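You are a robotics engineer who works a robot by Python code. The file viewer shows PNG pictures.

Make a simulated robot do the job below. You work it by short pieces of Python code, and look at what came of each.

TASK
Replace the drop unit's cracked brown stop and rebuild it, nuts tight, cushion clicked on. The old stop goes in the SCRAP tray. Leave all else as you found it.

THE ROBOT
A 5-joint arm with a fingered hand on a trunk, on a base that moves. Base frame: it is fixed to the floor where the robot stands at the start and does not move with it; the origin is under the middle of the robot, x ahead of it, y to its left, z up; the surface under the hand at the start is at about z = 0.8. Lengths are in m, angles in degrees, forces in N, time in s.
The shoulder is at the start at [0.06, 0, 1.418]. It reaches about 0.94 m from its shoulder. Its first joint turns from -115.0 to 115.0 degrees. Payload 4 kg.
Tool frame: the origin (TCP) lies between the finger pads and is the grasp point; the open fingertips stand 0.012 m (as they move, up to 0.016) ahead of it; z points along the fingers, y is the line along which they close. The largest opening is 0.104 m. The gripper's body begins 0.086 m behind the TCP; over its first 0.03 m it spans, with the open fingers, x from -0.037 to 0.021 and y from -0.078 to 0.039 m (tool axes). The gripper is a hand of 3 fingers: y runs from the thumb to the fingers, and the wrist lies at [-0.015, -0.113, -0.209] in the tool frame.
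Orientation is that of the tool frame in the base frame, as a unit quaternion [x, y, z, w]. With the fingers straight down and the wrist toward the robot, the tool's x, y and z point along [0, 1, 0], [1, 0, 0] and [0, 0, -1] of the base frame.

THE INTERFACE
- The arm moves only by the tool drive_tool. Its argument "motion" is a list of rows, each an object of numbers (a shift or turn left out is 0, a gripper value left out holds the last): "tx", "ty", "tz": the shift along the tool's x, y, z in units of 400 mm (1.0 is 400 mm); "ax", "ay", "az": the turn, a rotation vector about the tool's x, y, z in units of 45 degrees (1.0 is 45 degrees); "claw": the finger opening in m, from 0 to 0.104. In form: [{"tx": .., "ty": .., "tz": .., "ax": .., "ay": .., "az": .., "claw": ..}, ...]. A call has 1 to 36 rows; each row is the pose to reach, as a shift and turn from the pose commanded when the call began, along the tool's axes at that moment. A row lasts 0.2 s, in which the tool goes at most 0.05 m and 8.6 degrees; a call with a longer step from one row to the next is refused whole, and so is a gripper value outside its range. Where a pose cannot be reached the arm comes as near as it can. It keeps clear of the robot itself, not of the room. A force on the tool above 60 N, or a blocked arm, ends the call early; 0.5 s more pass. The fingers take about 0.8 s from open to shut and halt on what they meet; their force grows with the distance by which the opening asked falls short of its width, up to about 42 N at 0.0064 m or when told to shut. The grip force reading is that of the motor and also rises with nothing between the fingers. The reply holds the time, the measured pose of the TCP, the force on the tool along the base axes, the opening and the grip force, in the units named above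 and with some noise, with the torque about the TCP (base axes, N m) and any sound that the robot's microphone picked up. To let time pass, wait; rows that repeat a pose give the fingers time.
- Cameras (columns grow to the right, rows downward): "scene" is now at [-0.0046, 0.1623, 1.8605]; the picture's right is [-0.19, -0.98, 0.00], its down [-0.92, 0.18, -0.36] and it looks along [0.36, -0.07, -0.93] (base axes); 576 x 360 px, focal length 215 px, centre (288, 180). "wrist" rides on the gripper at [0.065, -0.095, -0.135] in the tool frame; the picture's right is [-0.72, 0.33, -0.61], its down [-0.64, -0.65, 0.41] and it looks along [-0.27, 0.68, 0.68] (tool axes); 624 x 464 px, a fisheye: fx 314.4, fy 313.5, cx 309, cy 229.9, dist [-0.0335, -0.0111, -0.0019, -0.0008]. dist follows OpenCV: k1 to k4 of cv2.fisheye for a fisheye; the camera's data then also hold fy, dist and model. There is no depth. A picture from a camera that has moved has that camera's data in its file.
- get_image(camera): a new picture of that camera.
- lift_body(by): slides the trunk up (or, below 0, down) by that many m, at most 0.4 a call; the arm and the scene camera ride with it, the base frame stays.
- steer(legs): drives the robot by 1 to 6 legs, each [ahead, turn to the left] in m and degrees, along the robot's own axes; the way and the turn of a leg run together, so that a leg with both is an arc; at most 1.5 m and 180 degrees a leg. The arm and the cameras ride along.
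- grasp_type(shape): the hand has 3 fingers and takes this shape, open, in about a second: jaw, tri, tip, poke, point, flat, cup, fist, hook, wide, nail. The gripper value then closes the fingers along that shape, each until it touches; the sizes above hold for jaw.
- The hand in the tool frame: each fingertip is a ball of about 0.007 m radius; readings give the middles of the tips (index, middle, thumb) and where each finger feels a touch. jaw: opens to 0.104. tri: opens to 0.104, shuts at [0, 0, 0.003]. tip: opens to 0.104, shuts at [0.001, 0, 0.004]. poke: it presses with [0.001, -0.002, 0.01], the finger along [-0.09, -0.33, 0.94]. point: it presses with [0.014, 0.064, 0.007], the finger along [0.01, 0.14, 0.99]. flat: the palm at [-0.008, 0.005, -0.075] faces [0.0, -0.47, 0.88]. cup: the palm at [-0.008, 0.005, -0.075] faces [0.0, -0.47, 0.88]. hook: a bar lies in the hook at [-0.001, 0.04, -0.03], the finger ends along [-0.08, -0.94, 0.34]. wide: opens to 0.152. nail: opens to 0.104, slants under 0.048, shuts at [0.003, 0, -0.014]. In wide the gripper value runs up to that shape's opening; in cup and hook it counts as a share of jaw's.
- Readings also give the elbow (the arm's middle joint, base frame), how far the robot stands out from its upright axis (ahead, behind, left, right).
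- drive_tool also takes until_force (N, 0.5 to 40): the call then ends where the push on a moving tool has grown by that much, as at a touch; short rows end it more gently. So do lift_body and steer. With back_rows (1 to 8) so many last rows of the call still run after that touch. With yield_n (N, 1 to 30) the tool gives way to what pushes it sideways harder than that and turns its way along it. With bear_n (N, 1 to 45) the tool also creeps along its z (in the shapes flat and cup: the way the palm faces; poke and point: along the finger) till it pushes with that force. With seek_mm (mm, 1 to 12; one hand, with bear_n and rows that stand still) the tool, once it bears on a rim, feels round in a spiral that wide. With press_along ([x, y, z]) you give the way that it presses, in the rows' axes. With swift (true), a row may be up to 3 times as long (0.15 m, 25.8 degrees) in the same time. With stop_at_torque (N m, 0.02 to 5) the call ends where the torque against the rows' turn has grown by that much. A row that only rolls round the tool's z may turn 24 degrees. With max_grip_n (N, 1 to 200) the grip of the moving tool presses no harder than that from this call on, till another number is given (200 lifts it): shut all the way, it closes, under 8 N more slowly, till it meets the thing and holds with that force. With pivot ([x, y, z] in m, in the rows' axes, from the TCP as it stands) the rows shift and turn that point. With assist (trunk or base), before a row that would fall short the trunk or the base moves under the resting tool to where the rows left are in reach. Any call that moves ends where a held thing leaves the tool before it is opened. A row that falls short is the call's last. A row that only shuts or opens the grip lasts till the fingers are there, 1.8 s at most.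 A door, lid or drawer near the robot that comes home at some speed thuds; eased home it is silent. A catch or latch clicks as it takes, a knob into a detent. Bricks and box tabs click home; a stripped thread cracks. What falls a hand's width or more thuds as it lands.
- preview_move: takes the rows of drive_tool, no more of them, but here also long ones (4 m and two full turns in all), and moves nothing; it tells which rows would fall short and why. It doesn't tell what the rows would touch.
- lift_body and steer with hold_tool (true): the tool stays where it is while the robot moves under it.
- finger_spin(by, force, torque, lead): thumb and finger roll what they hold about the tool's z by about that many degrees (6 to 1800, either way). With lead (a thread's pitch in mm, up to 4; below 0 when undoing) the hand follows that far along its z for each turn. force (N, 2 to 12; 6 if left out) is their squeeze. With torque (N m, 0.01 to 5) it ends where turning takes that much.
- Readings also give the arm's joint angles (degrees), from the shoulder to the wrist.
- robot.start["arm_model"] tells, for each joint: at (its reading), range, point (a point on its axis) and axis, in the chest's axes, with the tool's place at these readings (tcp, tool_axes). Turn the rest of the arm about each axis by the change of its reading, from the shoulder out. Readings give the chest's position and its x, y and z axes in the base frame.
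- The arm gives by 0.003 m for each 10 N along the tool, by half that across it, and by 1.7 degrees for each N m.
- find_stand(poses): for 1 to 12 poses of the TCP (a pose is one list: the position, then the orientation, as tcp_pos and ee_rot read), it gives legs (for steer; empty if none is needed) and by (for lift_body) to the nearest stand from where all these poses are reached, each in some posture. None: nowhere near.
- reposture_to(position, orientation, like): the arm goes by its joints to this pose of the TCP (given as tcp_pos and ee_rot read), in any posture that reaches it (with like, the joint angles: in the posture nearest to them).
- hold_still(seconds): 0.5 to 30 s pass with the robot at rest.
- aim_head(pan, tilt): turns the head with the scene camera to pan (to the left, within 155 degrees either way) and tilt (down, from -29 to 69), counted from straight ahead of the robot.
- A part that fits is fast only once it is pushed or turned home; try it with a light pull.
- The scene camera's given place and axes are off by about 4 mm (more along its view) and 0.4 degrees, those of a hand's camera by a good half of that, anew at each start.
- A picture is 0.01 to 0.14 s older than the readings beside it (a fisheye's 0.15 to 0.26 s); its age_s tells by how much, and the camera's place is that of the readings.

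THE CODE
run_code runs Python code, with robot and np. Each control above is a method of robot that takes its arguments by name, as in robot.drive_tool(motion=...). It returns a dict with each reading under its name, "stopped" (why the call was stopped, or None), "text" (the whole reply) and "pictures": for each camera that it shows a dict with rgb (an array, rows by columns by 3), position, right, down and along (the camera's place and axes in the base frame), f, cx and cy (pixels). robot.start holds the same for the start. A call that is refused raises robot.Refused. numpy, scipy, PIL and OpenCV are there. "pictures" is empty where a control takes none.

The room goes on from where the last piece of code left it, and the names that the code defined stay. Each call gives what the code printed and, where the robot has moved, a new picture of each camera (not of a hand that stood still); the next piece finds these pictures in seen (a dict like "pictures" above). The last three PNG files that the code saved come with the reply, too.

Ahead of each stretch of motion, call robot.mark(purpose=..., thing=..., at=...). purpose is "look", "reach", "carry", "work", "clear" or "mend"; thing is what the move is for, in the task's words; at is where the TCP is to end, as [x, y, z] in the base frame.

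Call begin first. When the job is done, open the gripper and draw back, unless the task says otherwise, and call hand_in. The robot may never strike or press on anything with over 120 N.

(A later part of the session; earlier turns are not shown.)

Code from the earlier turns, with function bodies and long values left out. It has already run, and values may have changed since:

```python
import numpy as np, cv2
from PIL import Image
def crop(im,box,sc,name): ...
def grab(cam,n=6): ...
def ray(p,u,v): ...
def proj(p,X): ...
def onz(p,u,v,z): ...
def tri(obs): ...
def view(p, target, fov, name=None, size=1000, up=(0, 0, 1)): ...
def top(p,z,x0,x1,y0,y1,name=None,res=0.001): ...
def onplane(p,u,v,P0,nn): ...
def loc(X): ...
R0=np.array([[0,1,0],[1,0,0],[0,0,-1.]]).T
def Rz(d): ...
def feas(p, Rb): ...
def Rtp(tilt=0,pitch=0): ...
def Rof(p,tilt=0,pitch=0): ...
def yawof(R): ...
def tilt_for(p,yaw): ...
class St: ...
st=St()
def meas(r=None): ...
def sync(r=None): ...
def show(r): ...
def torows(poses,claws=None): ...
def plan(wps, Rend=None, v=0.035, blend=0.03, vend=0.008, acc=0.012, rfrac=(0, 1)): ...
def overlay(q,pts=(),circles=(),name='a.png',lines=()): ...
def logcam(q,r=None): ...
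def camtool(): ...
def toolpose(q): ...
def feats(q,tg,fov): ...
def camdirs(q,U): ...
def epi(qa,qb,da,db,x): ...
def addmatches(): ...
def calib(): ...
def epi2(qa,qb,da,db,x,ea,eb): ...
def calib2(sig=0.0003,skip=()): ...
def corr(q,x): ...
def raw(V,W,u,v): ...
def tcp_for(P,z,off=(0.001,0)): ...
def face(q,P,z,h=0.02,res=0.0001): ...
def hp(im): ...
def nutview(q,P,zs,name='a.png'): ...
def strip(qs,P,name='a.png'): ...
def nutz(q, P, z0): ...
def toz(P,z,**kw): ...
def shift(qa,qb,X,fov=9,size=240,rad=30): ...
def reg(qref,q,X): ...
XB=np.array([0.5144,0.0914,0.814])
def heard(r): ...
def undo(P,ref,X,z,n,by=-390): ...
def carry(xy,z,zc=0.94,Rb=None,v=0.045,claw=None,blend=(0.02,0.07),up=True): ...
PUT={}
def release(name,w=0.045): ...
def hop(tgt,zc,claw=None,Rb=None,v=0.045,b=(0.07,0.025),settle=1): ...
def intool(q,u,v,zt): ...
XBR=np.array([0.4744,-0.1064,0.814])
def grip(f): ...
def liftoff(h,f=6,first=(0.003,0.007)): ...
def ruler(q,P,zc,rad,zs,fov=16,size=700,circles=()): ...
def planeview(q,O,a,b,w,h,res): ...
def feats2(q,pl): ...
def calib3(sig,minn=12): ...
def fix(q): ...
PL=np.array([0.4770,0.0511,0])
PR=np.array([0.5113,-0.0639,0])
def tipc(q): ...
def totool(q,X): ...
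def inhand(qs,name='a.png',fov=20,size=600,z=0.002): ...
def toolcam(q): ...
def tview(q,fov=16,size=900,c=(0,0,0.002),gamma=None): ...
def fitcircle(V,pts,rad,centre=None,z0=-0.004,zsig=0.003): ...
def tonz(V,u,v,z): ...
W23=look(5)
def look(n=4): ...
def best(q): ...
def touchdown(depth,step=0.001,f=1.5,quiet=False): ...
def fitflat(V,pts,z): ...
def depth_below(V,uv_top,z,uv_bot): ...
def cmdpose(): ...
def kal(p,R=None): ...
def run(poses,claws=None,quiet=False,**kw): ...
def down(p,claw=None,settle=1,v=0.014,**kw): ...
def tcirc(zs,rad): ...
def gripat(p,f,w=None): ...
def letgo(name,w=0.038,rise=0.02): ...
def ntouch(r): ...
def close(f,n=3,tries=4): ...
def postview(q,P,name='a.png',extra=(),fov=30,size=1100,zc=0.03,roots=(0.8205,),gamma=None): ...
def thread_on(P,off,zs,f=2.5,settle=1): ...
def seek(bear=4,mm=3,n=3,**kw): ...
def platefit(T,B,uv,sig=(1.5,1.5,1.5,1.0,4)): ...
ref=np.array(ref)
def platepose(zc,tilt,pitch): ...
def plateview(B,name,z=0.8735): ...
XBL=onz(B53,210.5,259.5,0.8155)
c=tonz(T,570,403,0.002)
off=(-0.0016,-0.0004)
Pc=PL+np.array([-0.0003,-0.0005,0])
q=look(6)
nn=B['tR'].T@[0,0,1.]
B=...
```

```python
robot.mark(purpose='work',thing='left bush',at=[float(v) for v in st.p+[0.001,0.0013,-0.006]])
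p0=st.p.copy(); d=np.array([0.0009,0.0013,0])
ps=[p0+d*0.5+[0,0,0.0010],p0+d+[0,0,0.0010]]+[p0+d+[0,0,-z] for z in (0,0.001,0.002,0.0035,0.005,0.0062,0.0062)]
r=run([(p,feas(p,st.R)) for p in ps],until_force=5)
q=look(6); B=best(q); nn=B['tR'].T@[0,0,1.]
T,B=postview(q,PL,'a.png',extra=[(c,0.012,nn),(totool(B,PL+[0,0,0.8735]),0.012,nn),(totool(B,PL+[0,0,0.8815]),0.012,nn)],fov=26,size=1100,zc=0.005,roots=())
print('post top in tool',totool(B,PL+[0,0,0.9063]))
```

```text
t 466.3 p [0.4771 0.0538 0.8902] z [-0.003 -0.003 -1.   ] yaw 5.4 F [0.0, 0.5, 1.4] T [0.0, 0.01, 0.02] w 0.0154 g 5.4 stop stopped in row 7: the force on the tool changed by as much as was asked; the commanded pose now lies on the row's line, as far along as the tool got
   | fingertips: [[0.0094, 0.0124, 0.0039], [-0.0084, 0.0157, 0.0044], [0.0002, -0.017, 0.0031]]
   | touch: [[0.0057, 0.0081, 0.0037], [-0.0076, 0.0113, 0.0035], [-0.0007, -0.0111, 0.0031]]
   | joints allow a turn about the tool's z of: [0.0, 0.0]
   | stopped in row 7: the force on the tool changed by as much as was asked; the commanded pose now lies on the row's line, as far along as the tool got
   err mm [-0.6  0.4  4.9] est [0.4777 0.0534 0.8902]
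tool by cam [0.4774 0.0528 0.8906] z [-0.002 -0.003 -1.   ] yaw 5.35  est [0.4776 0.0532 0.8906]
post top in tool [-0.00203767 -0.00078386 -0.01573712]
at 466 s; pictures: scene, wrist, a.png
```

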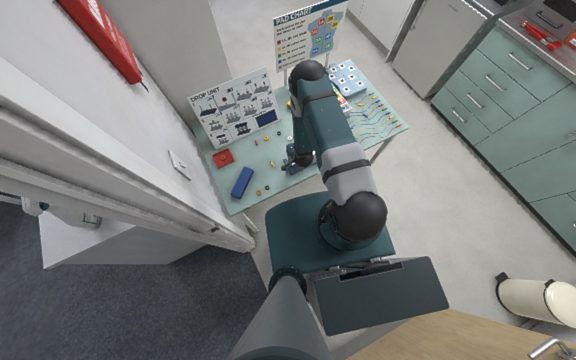

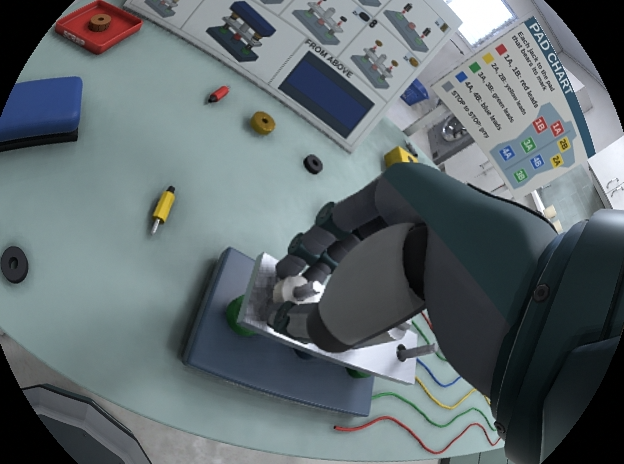

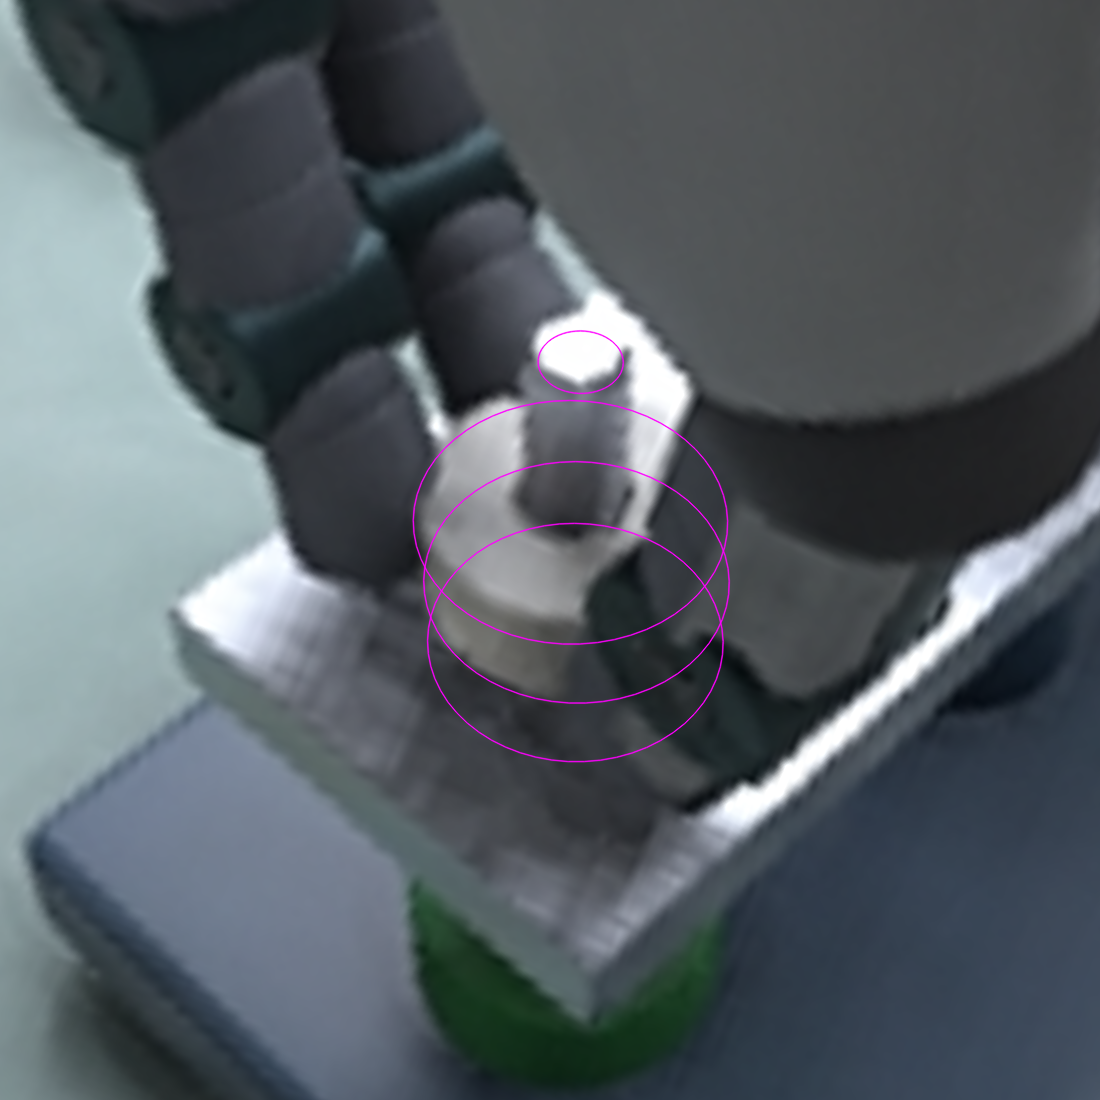

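```python
QB2=q
for k,v in list(globals().items()):
    if isinstance(v,dict) and 'rgb' in v and 'tp' in v:
        print(k,np.round(v['tp'],4),round(yawof(v['tR']),1), v['r']['t'] if 'r' in v else None, v['r']['gripper_width'] if 'r' in v else None)
print(XB,XBR)
```

```text
B [0.4776 0.0532 0.8906] 5.3 466.3 0.0154
W2 [ 0.4951 -0.0069  0.9246] 17.1 4.8 0.0516
W3 [ 0.4939 -0.0083  0.9584] 16.9 6.8 0.0452
W4 [0.4283 0.3266 0.8149] 59.2 11.6 0.0445
W5 [0.4767 0.0501 0.9536] 4.7 17.1 0.0946
q [0.4774 0.0528 0.8906] 5.3 466.3 0.0154
W6 [0.4779 0.0496 0.8978] 4.7 31.7 0.046
W7 [0.478  0.0492 0.8972] 4.7 35.1 0.0263
W8 [0.4775 0.0497 0.8977] 4.7 42.0 0.034
W9 [0.4775 0.0497 0.8977] 4.7 67.4 0.0348
W10 [0.4773 0.0509 0.9007] 4.7 94.6 0.0347
W11 [0.4773 0.0504 0.9277] 4.7 151.7 0.0203
W12 [0.3589 0.2501 0.8121] 37.6 155.9 0.0213
W13 [ 0.5109 -0.0667  0.8994] -9.9 160.8 0.0475
qa [ 0.5109 -0.0679  0.9173] -9.9 257.6 0.0014
W15 [ 0.5106 -0.0677  0.9175] -9.9 259.1 0.0
W16 [0.6345 0.1867 0.8454] 16.9 262.3 0.0033
W17 [0.6251 0.183  0.8933] 16.8 265.5 0.0488
F5 [0.4767 0.0501 0.9536] 4.7 17.1 0.0946
F8 [0.4775 0.0497 0.8977] 4.7 42.0 0.034
F11 [0.4773 0.0504 0.9277] 4.7 151.7 0.0203
F13 [ 0.5109 -0.0667  0.8994] -9.9 160.8 0.0475
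F15 [ 0.5106 -0.0677  0.9175] -9.9 259.1 0.0
F12 [0.3589 0.2501 0.8121] 37.6 155.9 0.0213
F17 [0.6251 0.183  0.8933] 16.8 265.5 0.0488
W18 [0.4763 0.0517 0.9171] 5.5 268.9 0.0343
F18 [0.4763 0.0517 0.9171] 5.5 268.9 0.0343
B18 [0.4765 0.0514 0.9179] 5.5 268.9 0.0343
W19 [0.4765 0.0512 0.8862] 5.4 271.9 0.0346
W20 [0.4754 0.0511 0.8965] 5.5 274.5 0.0196
W21 [0.4769 0.0519 0.9189] 5.5 276.1 0.0159
W22 [0.4775 0.052  0.9191] 5.5 277.0 0.0163
W23 [0.4757 0.0518 0.8977] 5.5 278.9 0.0188
W24 [0.4757 0.0508 0.9134] 5.5 280.5 0.0188
W25 [0.4766 0.0504 0.939 ] 5.4 282.0 0.0188
W26 [0.3871 0.1558 0.8189] 23.4 286.6 0.0195
W27 [0.3864 0.154  0.8287] 23.4 289.2 0.0345
B27 [0.387  0.155  0.8287] 23.4 289.2 0.0345
B26 [0.3872 0.1557 0.8199] 23.4 286.6 0.0195
W28 [0.387  0.1559 0.8398] 23.4 292.0 0.0153
W29 [0.3748 0.2052 0.8316] 30.7 297.7 0.0353
W30 [ 0.5147 -0.0646  0.9209] -9.9 300.8 0.0356
W31 [ 0.5087 -0.0623  0.8937] -9.8 301.9 0.0356
W32 [ 0.5115 -0.0633  0.9063] -9.9 304.8 0.0172
W33 [ 0.5134 -0.0653  0.8926] -10.0 314.8 0.0356
W34 [ 0.51   -0.0636  0.9125] -9.8 325.5 0.0193
W35 [ 0.5099 -0.0636  0.9123] -9.8 326.2 0.0193
W36 [ 0.4947 -0.0074  0.9467] -2.9 337.3 0.046
W37 [ 0.4925 -0.0055  0.9337] -2.7 343.1 0.0176
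W38 [0.5794 0.1707 0.8379] 16.5 348.9 0.0181
W39 [0.4765 0.0488 0.8978] 4.9 354.0 0.0424
B29 [0.3746 0.2044 0.8319] 30.7 297.7 0.0353
W40 [0.4763 0.052  0.9209] 4.9 359.7 0.0127
W41 [0.4012 0.1116 0.8262] 15.6 364.3 0.0103
W42 [0.4758 0.0514 0.8566] 5.2 369.2 0.0443
W43 [0.4779 0.0498 0.8363] 5.0 371.0 0.0443
W44 [0.4754 0.051  0.8527] 5.1 374.9 0.0217
W45 [0.5895 0.4137 0.8282] 36.4 380.2 0.0215
W46 [ 0.7389 -0.1029  0.8427] -9.8 388.9 0.0408
W47 [ 0.7423 -0.097   0.8192] -9.7 390.1 0.0408
W48 [ 0.7423 -0.1005  0.8394] -9.8 394.6 0.0212
W49 [0.4774 0.0513 0.9346] 4.9 397.7 0.0209
W50 [0.4786 0.0531 0.9199] 5.0 399.8 0.0206
W51 [0.4792 0.0521 0.873 ] 5.0 415.1 0.0206
W52 [0.478  0.0506 0.8325] 5.0 418.4 0.0223
W53 [0.3996 0.1132 0.8491] 15.9 422.8 0.0386
W54 [0.4021 0.1089 0.8245] 15.8 425.7 0.0123
W55 [0.4766 0.0494 0.9409] 5.1 428.2 0.0118
W56 [0.4772 0.0505 0.8567] 5.2 433.4 0.0123
W57 [0.4757 0.0514 0.857 ] 5.2 435.5 0.036
W58 [0.5783 0.1713 0.8748] 16.7 438.2 0.0423
W59 [0.5798 0.1677 0.8382] 16.6 441.2 0.0203
W60 [ 0.4934 -0.0056  0.95  ] -2.9 444.1 0.0196
Bp [ 0.4936 -0.0059  0.9027] -2.7 341.1 0.0187
W61 [ 0.4951 -0.0059  0.9344] -0.1 446.2 0.0194
B1 [ 0.494  -0.0049  0.9333] -0.1 446.2 0.0194
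W62 [ 0.4939 -0.005   0.9078] 0.0 447.9 0.0199
B2 [ 0.4932 -0.0049  0.9075] 0.0 447.9 0.0199
W63 [ 0.4929 -0.0048  0.9031] 0.0 450.1 0.0198
B3 [ 0.4923 -0.0042  0.9032] 0.0 450.1 0.0198
B53 [0.4008 0.1119 0.8481] 15.9 422.8 0.0386
W64 [ 0.4931 -0.0048  0.9029] 0.0 451.9 0.0419
B4 [ 0.4928 -0.0043  0.903 ] 0.0 451.9 0.0419
W65 [0.3867 0.1577 0.8353] 23.3 454.8 0.0358
QB2 [0.4774 0.0528 0.8906] 5.3 466.3 0.0154
[0.5144 0.0914 0.814 ] [ 0.4744 -0.1064  0.814 ]
at 466 s; pictures: none, as the robot has not moved
```

```python
Bq=best(QB2)
Rm=Rz(16.7); Cc=(PL+PR)/2
feat={'plate FL':ref[0],'plate NL':ref[1],'plate NR':ref[2],'plate FR':ref[0]+ref[2]-ref[1],'hole R':PR+[0,0,0.8735],'base FL':np.array([0.5144,0.0914,0.8205]),'base NL':Cc+Rm@[-0.043,0.085,0]+[0,0,0.8205],'base NR':np.array([0.4744,-0.1064,0.8205]),'post top L':PL+[0,0,0.9063]}
for nm in ('W19','W20','W23','W24'):
    A=best(globals()[nm]); print(nm,np.round(A['tp'],4))
    for k,X in feat.items():
        s,cc=shift(A,Bq,X,fov=8,rad=40)
        d=(X-Bq['position']); d/=np.linalg.norm(d); h=s-d*s[2]/d[2]
        print('   %-10s'%k,np.round(h[:2]*1000,1),round(float(cc),2))
A=best(W23)
ims=[]
for Q in (A,Bq):
    V=view(Q,PL+[0,0,0.86],40,size=800); ims.append(overlay(V,pts=list(feat.values()),name='tmp.bmp'))
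Image.fromarray(np.hstack(ims)).save('a.png')
```

```text
W19 [0.4761 0.0513 0.8859]
   plate FL   [ 2.1 -0.3] 0.55
   plate NL   [ 2.2 -0.5] 0.71
   plate NR   [ 2.9 -0.4] 0.93
   plate FR   [ 3.  -3.2] 0.38
   hole R     [ 4.8 -4.4] 0.14
   base FL    [ 1.1 -0.2] 0.97
   base NL    [ 1.2 -0.2] 0.89
   base NR    [0.9 0.2] 0.95
   post top L [ 0.7 -0.1] 0.65
W20 [0.4754 0.0511 0.8966]
   plate FL   [ 2.1 -0.4] 0.65
   plate NL   [2.1 0.1] 0.77
   plate NR   [0.6 4.9] 0.66
   plate FR   [0.1 4.7] 0.32
   hole R     [ 5.3 -5. ] 0.11
   base FL    [ 0.7 -0.3] 0.97
   base NL    [0.3 0.2] 0.86
   base NR    [ 0.4 -0.3] 0.88
   post top L [ 0.5 -0.4] 0.21
W23 [0.4764 0.0517 0.8977]
   plate FL   [ 1.4 -0.6] 0.59
   plate NL   [ 1.4 -0.3] 0.78
   plate NR   [-0.4  6.2] 0.63
   plate FR   [-1.2  4.4] 0.29
   hole R     [7.6 0.4] 0.16
   base FL    [-0.  -0.3] 0.97
   base NL    [-0.6  0. ] 0.86
   base NR    [-0.2 -0.5] 0.89
   post top L [2.3 1.8] 0.21
W24 [0.4753 0.0507 0.9135]
   plate FL   [1.4 0. ] 0.57
   plate NL   [1.7 1. ] 0.64
   plate NR   [-4.3 10.1] 0.42
   plate FR   [-7.5  4.2] 0.2
   hole R     [ 4.8 -3.3] 0.14
   base FL    [0.1 0.4] 0.94
   base NL    [-0.5  1.4] 0.81
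   base NR    [-0.2  1.7] 0.86
   post top L [3.5 0.8] 0.18
at 466 s; pictures: a.png
```

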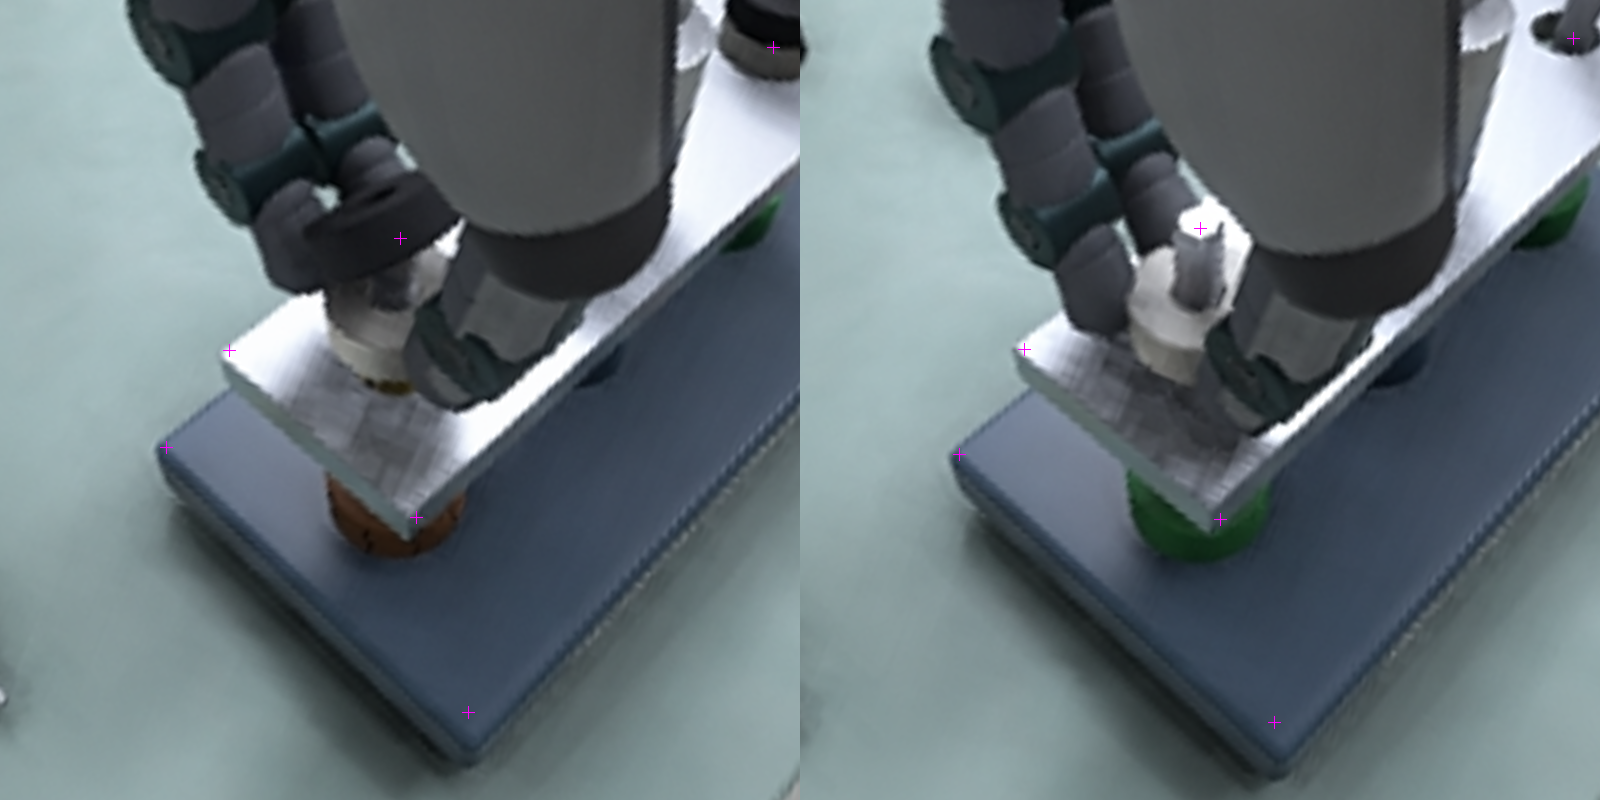

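```python
p0=st.p.copy(); R_=st.R.copy()
robot.mark(purpose='work',thing='left bush',at=[float(p0[0]),float(p0[1]),0.884])
ps=[]
for rad,a in [(0.8,10),(1.5,10),(1.6,25),(1.6,40),(1.6,55),(1.6,70),(1.6,85),(1.6,100),(1.6,115),(1.0,115),(0.3,90),(0,0),(0,0),(0,0)]:
    p=p0+rad*1e-3*np.array([np.cos(np.radians(a)),np.sin(np.radians(a)),0]); ps.append((p,feas(p,R_)))
r=run(ps,bear_n=3)
q=look(6); B=best(q); nn=B['tR'].T@[0,0,1.]
T,B=postview(q,PL,'a.png',extra=[(c,0.012,nn),(totool(B,PL+[0,0,0.8735]),0.012,nn),(totool(B,PL+[0,0,0.8815]),0.012,nn)],fov=26,size=1100,zc=0.005,roots=())
print('post top in tool',totool(B,PL+[0,0,0.9063]))
```

```text
t 469.3 p [0.4782 0.0537 0.8892] z [-0.003 -0.003 -1.   ] yaw 5.4 F [0.6, -0.2, 3.6] T [0.0, -0.03, 0.01] w 0.0154 g 5.9 stop None
   | mean force: [0.21, 0.57, 2.9]
   | fingertips: [[0.0094, 0.0124, 0.0039], [-0.0095, 0.0154, 0.0037], [0.0005, -0.0163, 0.0033]]
   | touch: [[0.0064, 0.0073, 0.0035], [-0.008, 0.0094, 0.0029], [-0.0009, -0.0116, 0.0028]]
   | joints allow a turn about the tool's z of: [0.0, 0.0]
   err mm [ 0.6  0.5 -1.4] est [0.4782 0.0537 0.8892]
tool by cam [0.4775 0.053  0.8897] z [-0.001 -0.003 -1.   ] yaw 5.49  est [0.4779 0.0533 0.8894]
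post top in tool [-0.00218442 -0.00108966 -0.01685951]
at 469 s; pictures: scene, wrist, a.png
```

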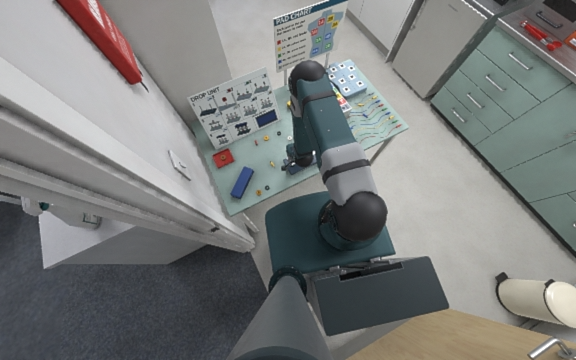

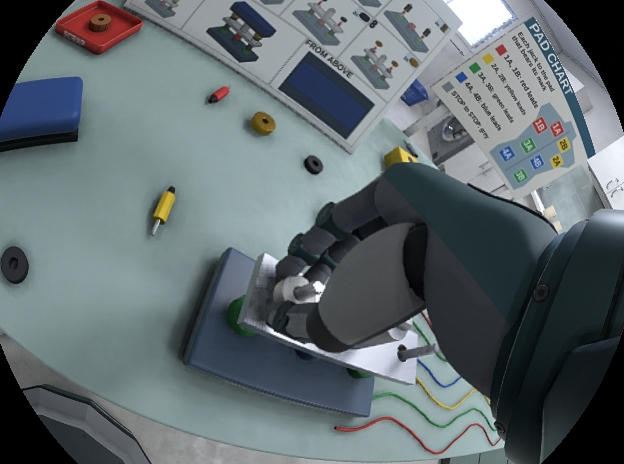

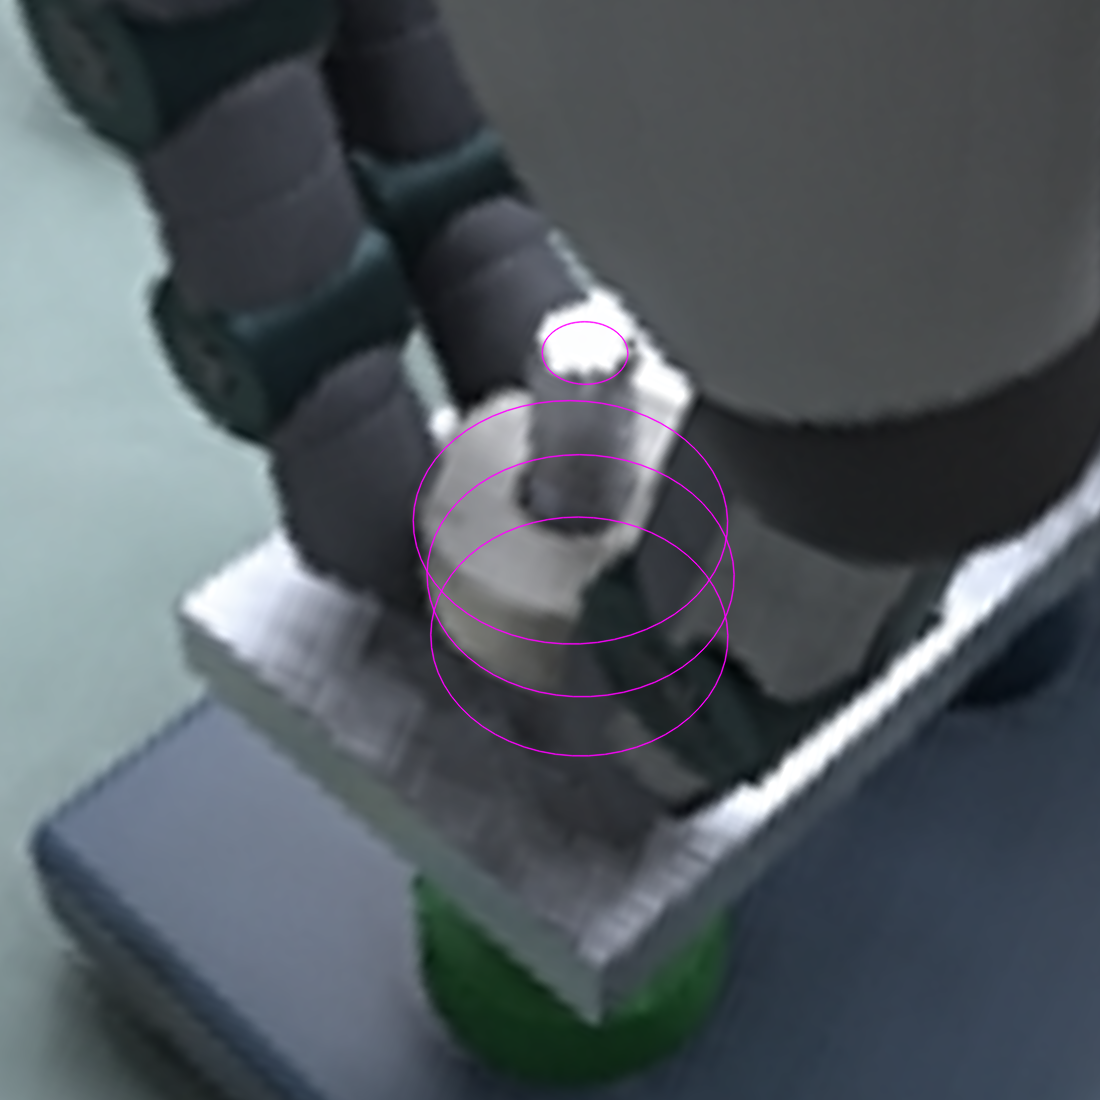

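```python
QB3=look(12)
def enh(q,X,fov,size=700,lo=None,hi=None):
    qq=dict(q); f=q['f32']; V=view(dict(q,rgb=f),X,fov,size=size); im=V['rgb']
    lo=np.percentile(im,1) if lo is None else lo; hi=np.percentile(im,80) if hi is None else hi
    V['rgb']=(255*np.clip((im-lo)/(hi-lo),0,1)).astype(np.uint8); return V
B=best(QB3); V=enh(B,PL+[0,0,0.878],13,size=900,lo=30,hi=130)
im1=overlay(V,circles=[(PL+[0,0,0.8735],0.0077)],name='tmp.bmp')
Image.fromarray(np.hstack([V['rgb'],im1])).save('a.png')
ims=[]
for nm,X in (('W29',XBL),('W36',PUT['right bush']['X']),('W58',PUT['right bush']['X']),('W59',PUT['right bush']['X']),('W53',XBL),('W54',XBL),('W46',PUT['right bush']['X']),('W25',PL+[0,0,0.93])):
    Q=best(globals()[nm]); X=np.array(X)-[0,0,0.007]; D=np.linalg.norm(X-Q['position'])
    ims.append(view(Q,X,np.degrees(0.045/D),size=400)['rgb'])
Image.fromarray(np.vstack([np.hstack(ims[:4]),np.hstack(ims[4:])])).save('b.png')
```

```text
tool by cam [0.4775 0.053  0.8897] z [-0.001 -0.003 -1.   ] yaw 5.49  est [0.4779 0.0533 0.8894]
at 469 s; pictures: a.png, b.png
```

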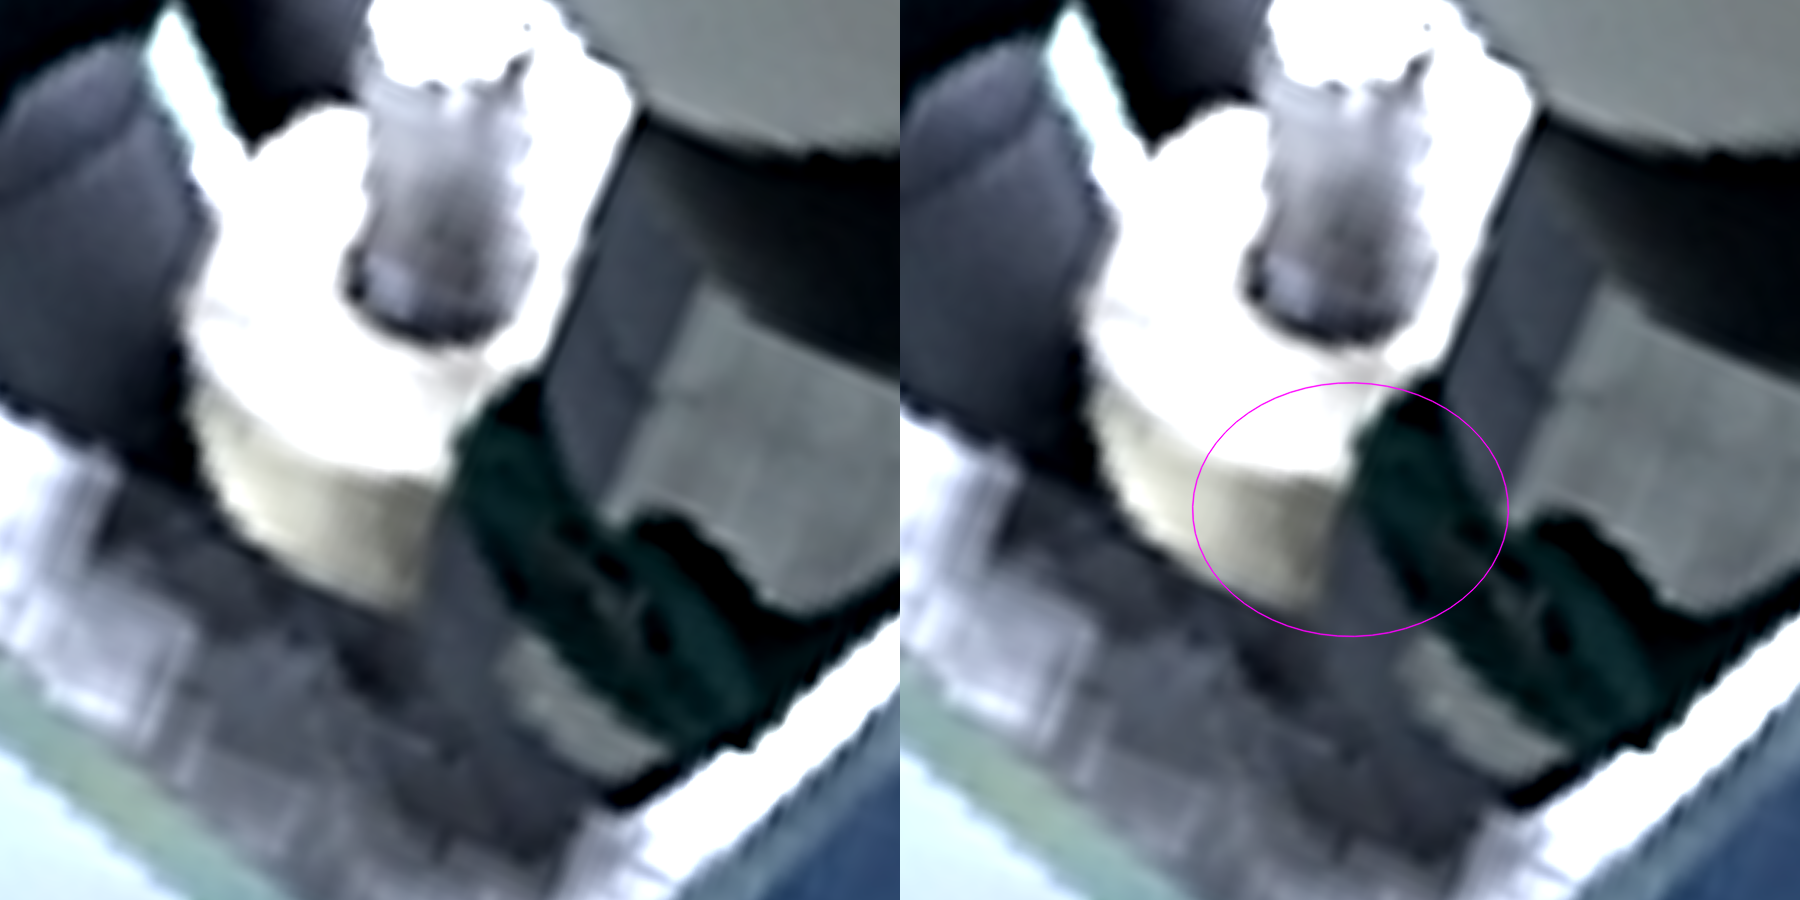

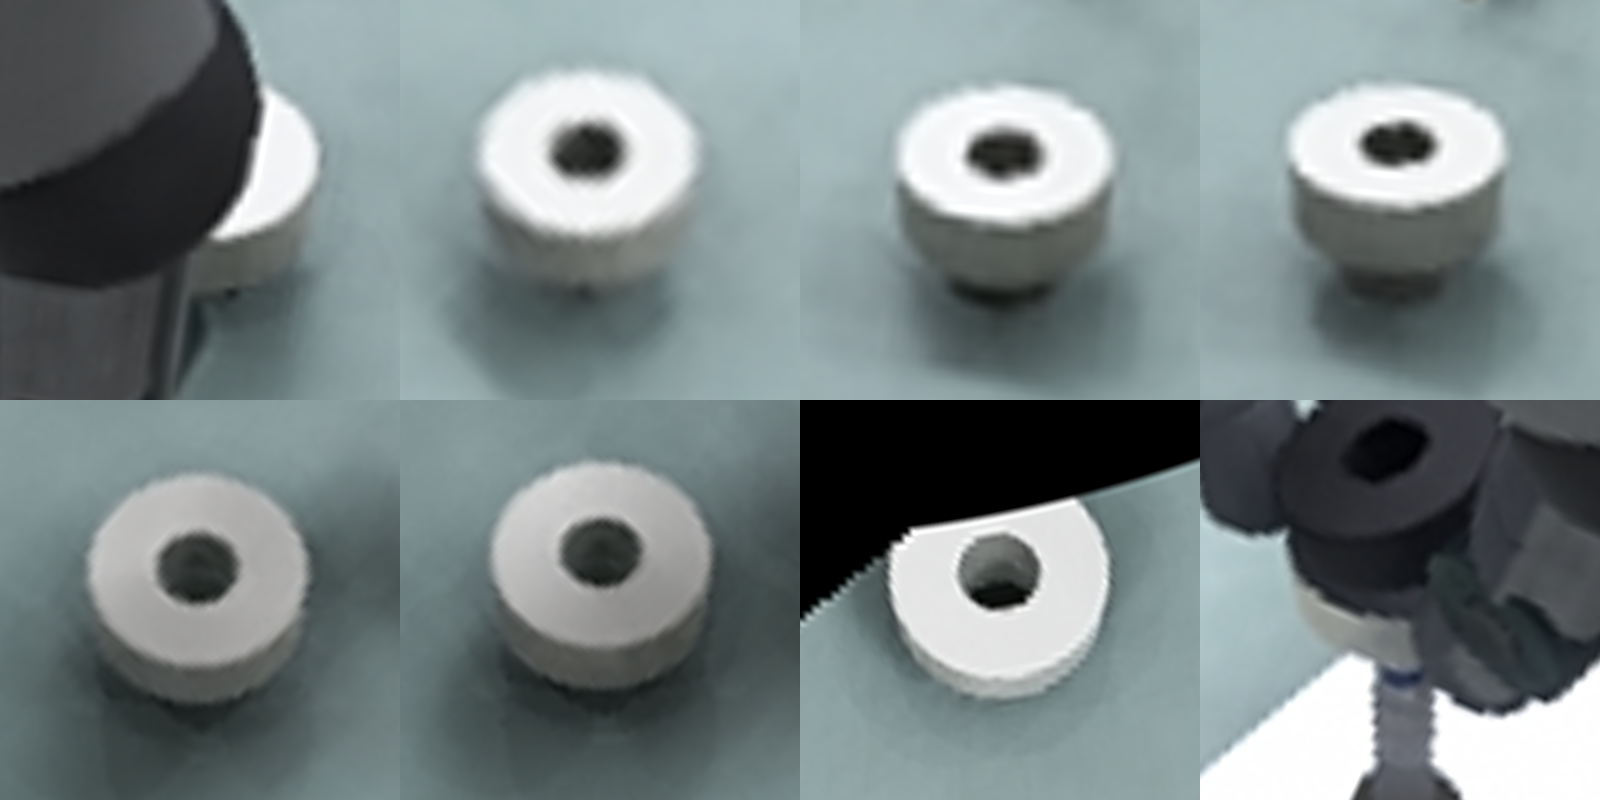

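```python
ims=[]
for nm,X in (('W64',PL),('W36',PL),('W25',PL),('QB3',PR),('W64',PR),('W36',PR)):
    Q=best(globals()[nm]); Xh=X+[0,0,0.8735]; D=np.linalg.norm(Xh-Q['position'])
    V=view(Q,X+[0,0,0.885],np.degrees(0.06/D),size=600)
    ims.append(overlay(V,circles=[(Xh,0.008),(Xh,0.004),(X+[0,0,0.9063],0.003)],name='tmp.bmp'))
    d=Xh-Q['position']; print(nm,np.round(d,3),np.round(d[:2]/np.linalg.norm(d[:2]),2))
Image.fromarray(np.vstack([np.hstack(ims[:3]),np.hstack(ims[3:])])).save('a.png')
ims=[]
for nm in ('W58','W59'):
    Q=best(globals()[nm]); X=np.array(PUT['right bush']['X']); X0=X*[1,1,0]; D=np.linalg.norm(X-Q['position'])
    V=view(Q,X-[0,0,0.008],np.degrees(0.036/D),size=800)
    ims.append(overlay(V,circles=[(X0+[0,0,0.816],0.012),(X0+[0,0,0.808],0.012),(X0+[0,0,0.80],0.007)],name='tmp.bmp'))
Image.fromarray(np.hstack(ims)).save('b.png')
```

```text
W64 [ 0.085 -0.013 -0.162] [ 0.99 -0.15]
W36 [ 0.073 -0.01  -0.212] [ 0.99 -0.14]
W25 [ 0.101 -0.055 -0.204] [ 0.88 -0.48]
QB3 [ 0.134 -0.172 -0.155] [ 0.61 -0.79]
W64 [ 0.12  -0.128 -0.162] [ 0.68 -0.73]
W36 [ 0.108 -0.125 -0.212] [ 0.65 -0.76]
at 469 s; pictures: a.png, b.png
```

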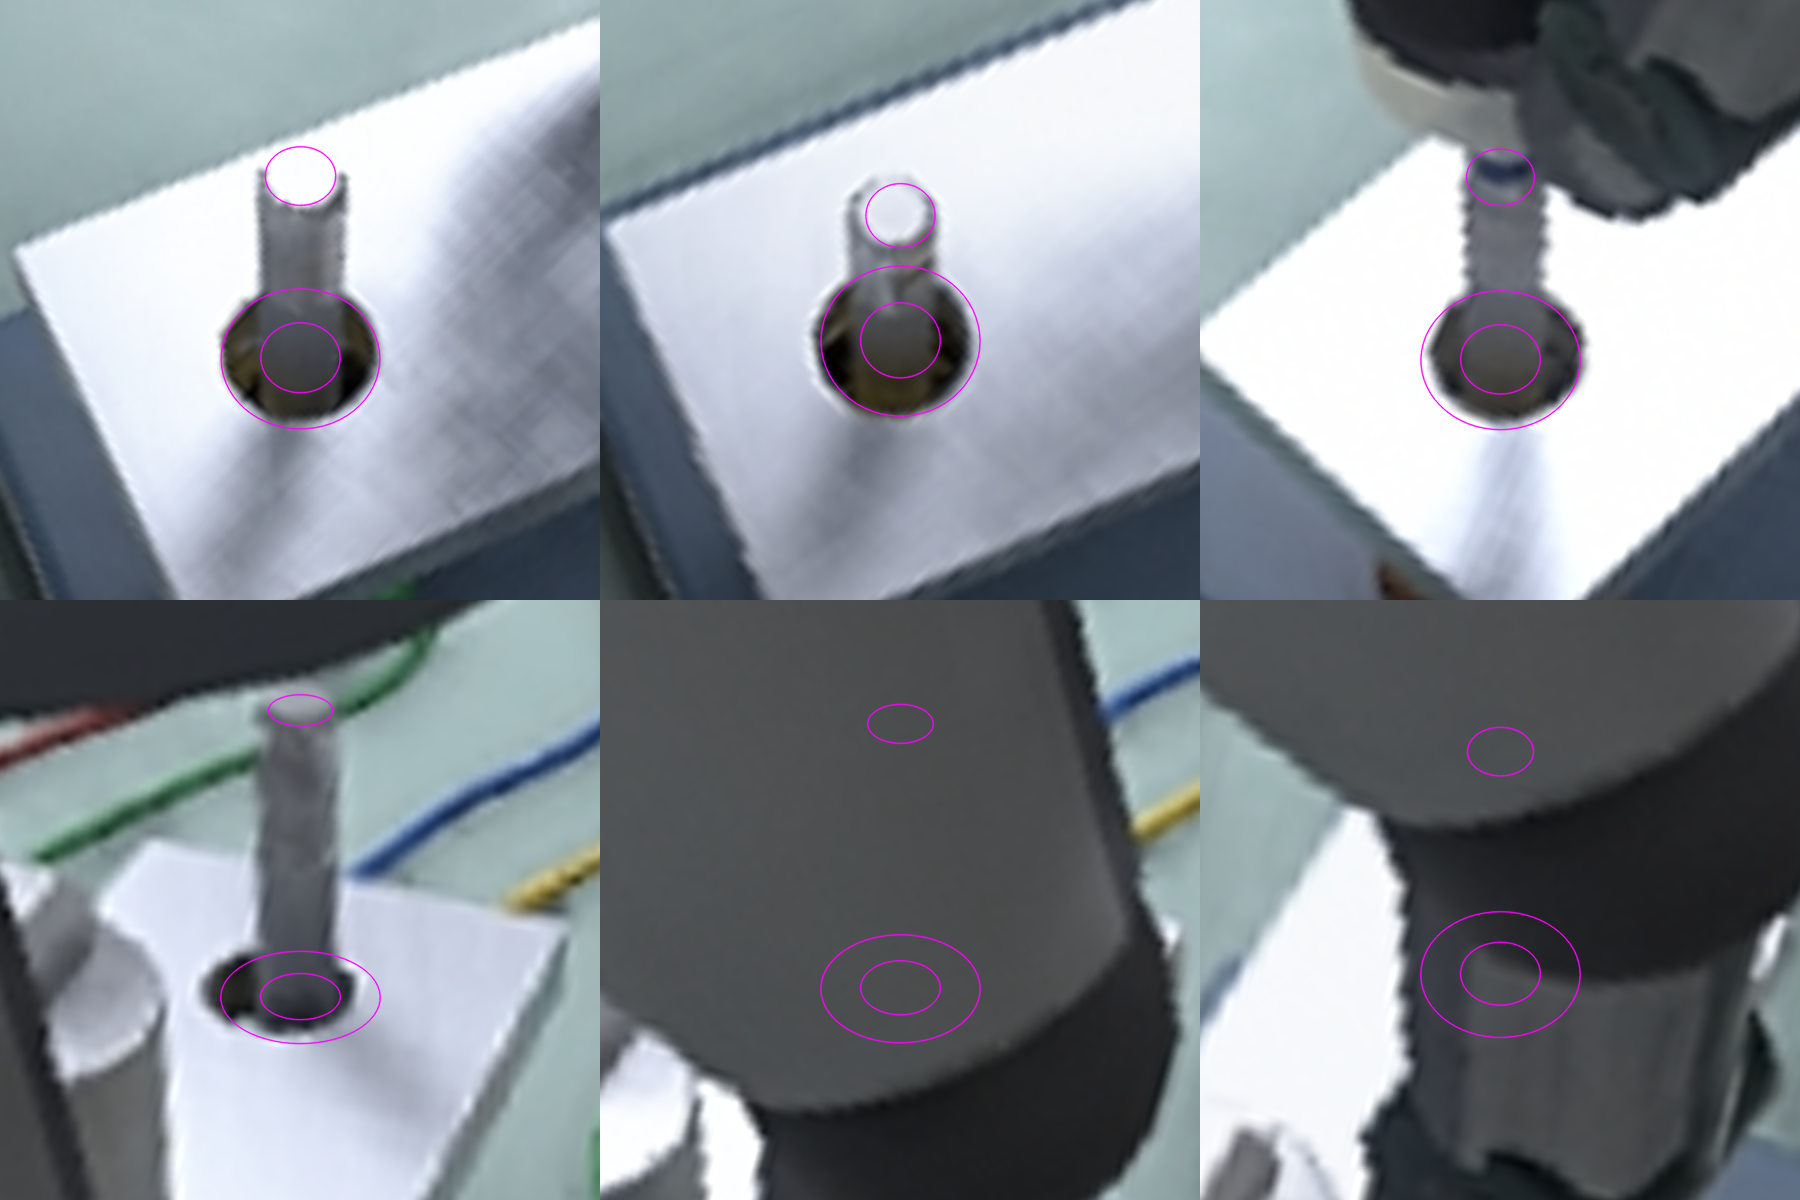

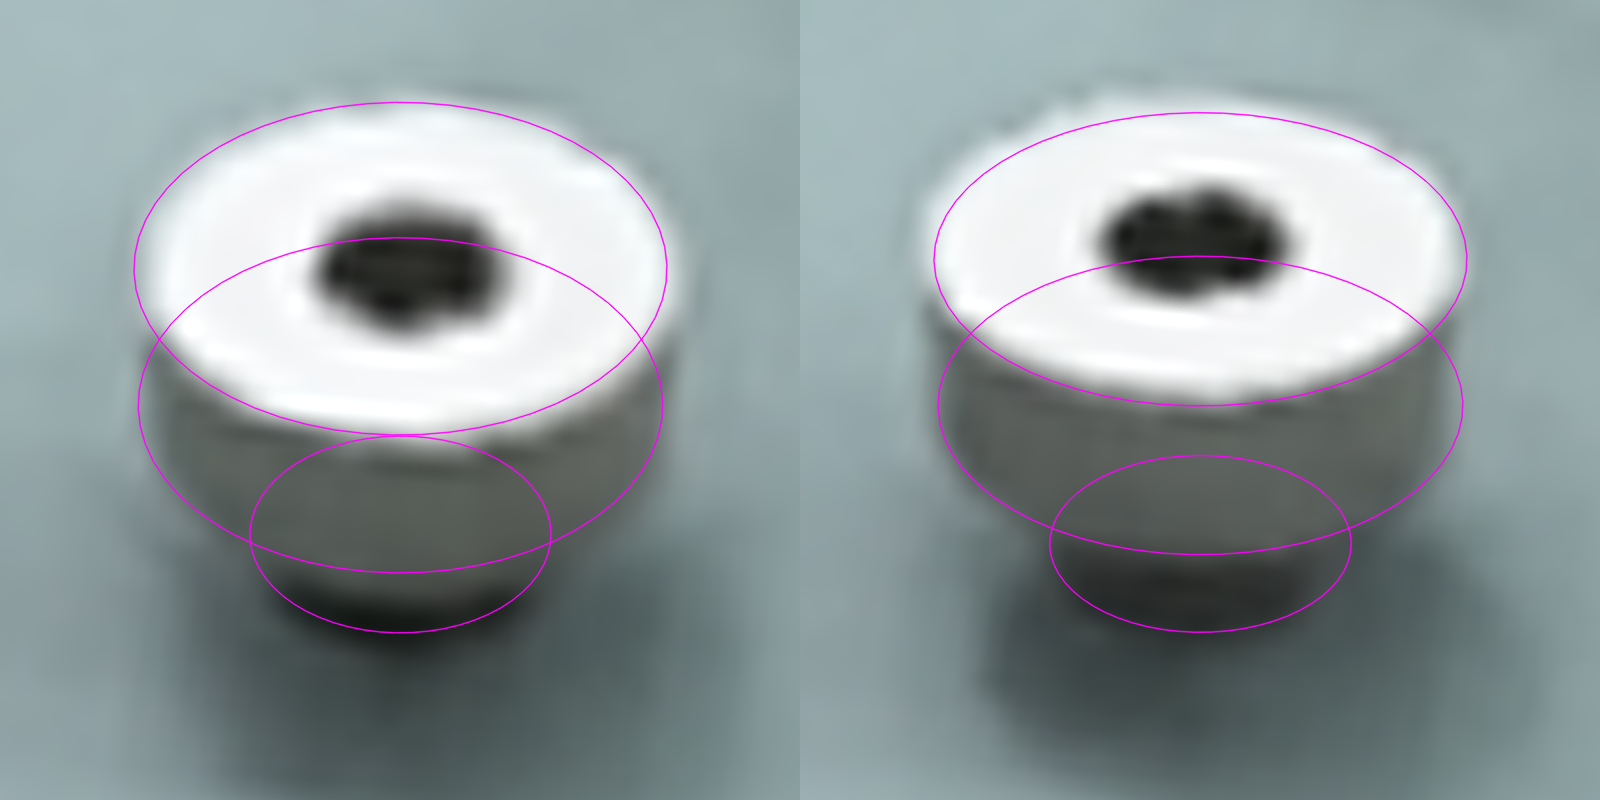

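```python
XBRt=np.array(PUT['right bush']['X'])
robot.mark(purpose='clear',thing='left bush',at=[float(st.p[0]),float(st.p[1]),0.93])
p0=st.p.copy()
r=run([(p0+[0,0,0.0007],st.R)]*2+[(p0+[0,0,0.004],st.R)],[0.028,0.036,0.036],quiet=True)
tg=tcp_for(XBRt,0.835,off=(0,-0.0005))
robot.mark(purpose='reach',thing='right bush',at=[float(tg[0]),float(tg[1]),0.818])
r=hop(tg,0.95,claw=0.036,Rb=R0,v=0.045,b=(0.02,0.05),settle=2)
q=look(6); B=best(q); T=tview(q,fov=34,size=900,c=(0,0,0.015)); nn=B['tR'].T@[0,0,1.]
print(totool(B,XBRt))
overlay(T,circles=[(totool(B,XBRt),0.012,nn),(totool(B,XBRt),0.0045,nn)],name='a.png'); W66=q
```

```text
t 473.9 p [0.6426 0.0297 0.8344] z [ 0.001 -0.001 -1.   ] yaw 1.5 F [-0.8, 0.0, 1.0] T [-0.01, 0.02, -0.01] w 0.0343 g 0.0 stop None
   | mean force: [0.07, -0.47, -0.16]
   | fingertips: [[0.009, 0.0253, 0.004], [-0.0089, 0.0248, 0.0045], [-0.0002, -0.0261, 0.0027]]
   | joints allow a turn about the tool's z of: [0.0, 0.0]
   err mm [-2.6 -0.8 -0.6] est [0.6433 0.0299 0.8346]
tool by cam [0.6435 0.0287 0.8352] z [ 0.    -0.002 -1.   ] yaw 1.51  est [0.6433 0.0294 0.8348]
[0.00112451 0.00136259 0.01884181]
at 474 s; pictures: scene, wrist, a.png
```

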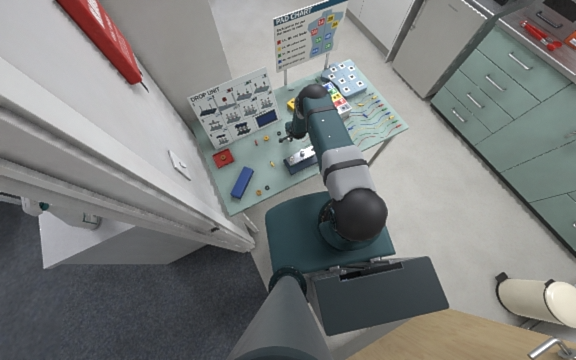

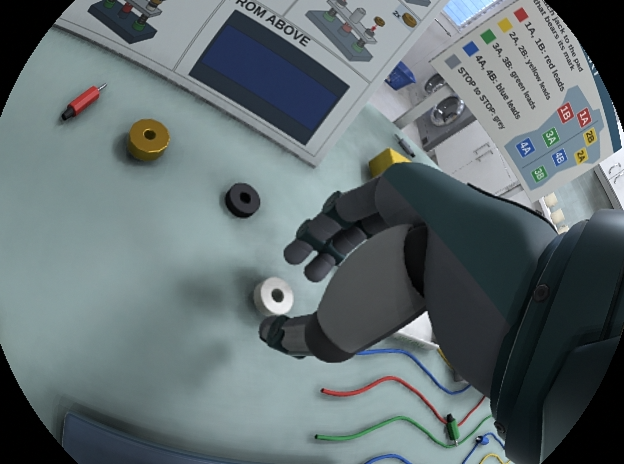

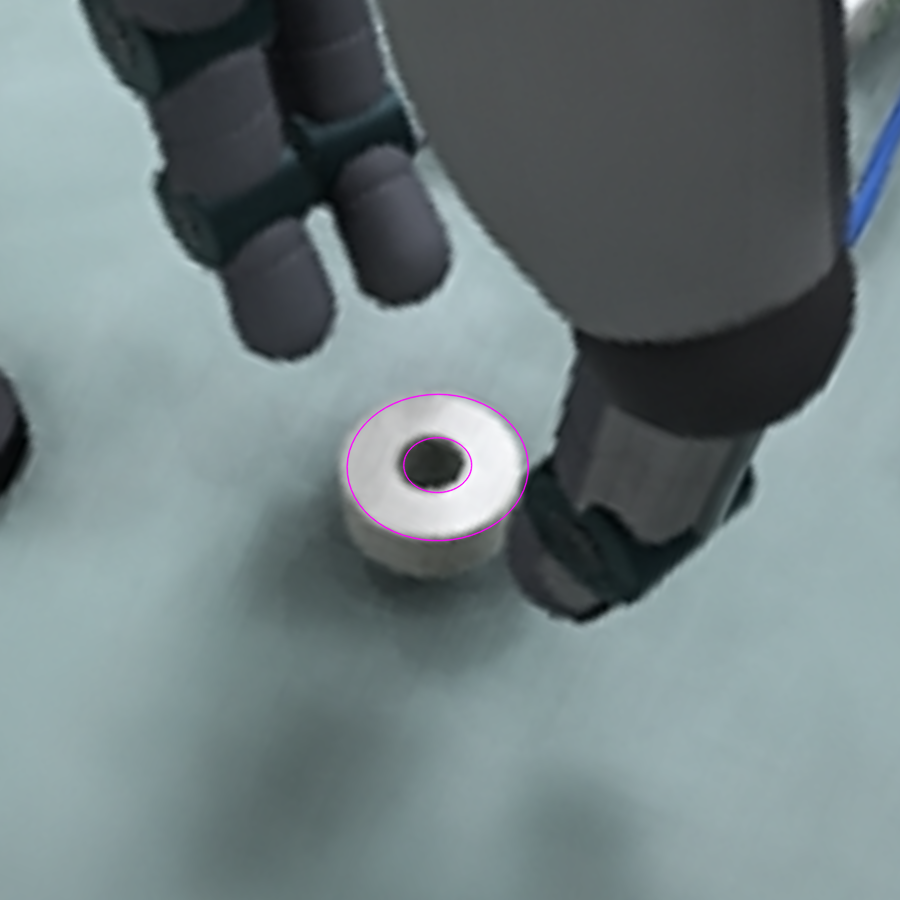

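```python
ct=tonz(T,433,462,totool(B,XBRt)[2]); Xw=B['tp']+B['tR']@ct; print(np.round(Xw,4))
tg=tcp_for(Xw,0.8165,off=(0,-0.0005))
r=down(tg,0.036,settle=1)
r=close(6)
q=look(4); B=best(q); T=tview(q,fov=22,size=900,c=(0,0,0.004)); nn=B['tR'].T@[0,0,1.]
zt=st.p[2]-0.816
overlay(T,circles=[(np.array([0,0,zt]),0.012,nn),(np.array([0,0,zt]),0.0045,nn)],name='a.png')
```

```text
[0.6453 0.0308 0.816 ]
t 474.7 p [0.6468 0.0305 0.8159] z [ 0.  0. -1.] yaw 1.5 F [0.2, 0.6, 0.6] T [-0.01, 0.0, 0.0] w 0.0343 g 0.0 stop None
   | fingertips: [[0.009, 0.0253, 0.004], [-0.0089, 0.0248, 0.0045], [-0.0002, -0.0261, 0.0027]]
   | joints allow a turn about the tool's z of: [0.0, 0.0]
   err mm [ 1.  -0.3 -0.6] est [0.6462 0.0307 0.8162]
t 476.9 p [0.6464 0.0306 0.8161] z [ 0.  0. -1.] yaw 1.5 F [0.5, 0.0, 0.9] T [-0.01, -0.02, -0.01] w 0.0157 g 5.2 stop None
   | mean force: [0.12, -0.23, 0.5]
   | fingertips: [[0.009, 0.0132, 0.0036], [-0.0101, 0.0126, 0.0035], [0.0007, -0.0186, 0.0028]]
   | touch: [[0.0062, 0.009, 0.0047], [-0.0057, 0.0079, 0.004], [0.0006, -0.013, 0.0028]]
   | joints allow a turn about the tool's z of: [0.0, 0.0]
tool by cam [0.6479 0.0306 0.817 ] z [ 0.001 -0.001 -1.   ] yaw 1.5  est [0.6467 0.0306 0.8165]
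at 477 s; pictures: scene, wrist, a.png
```

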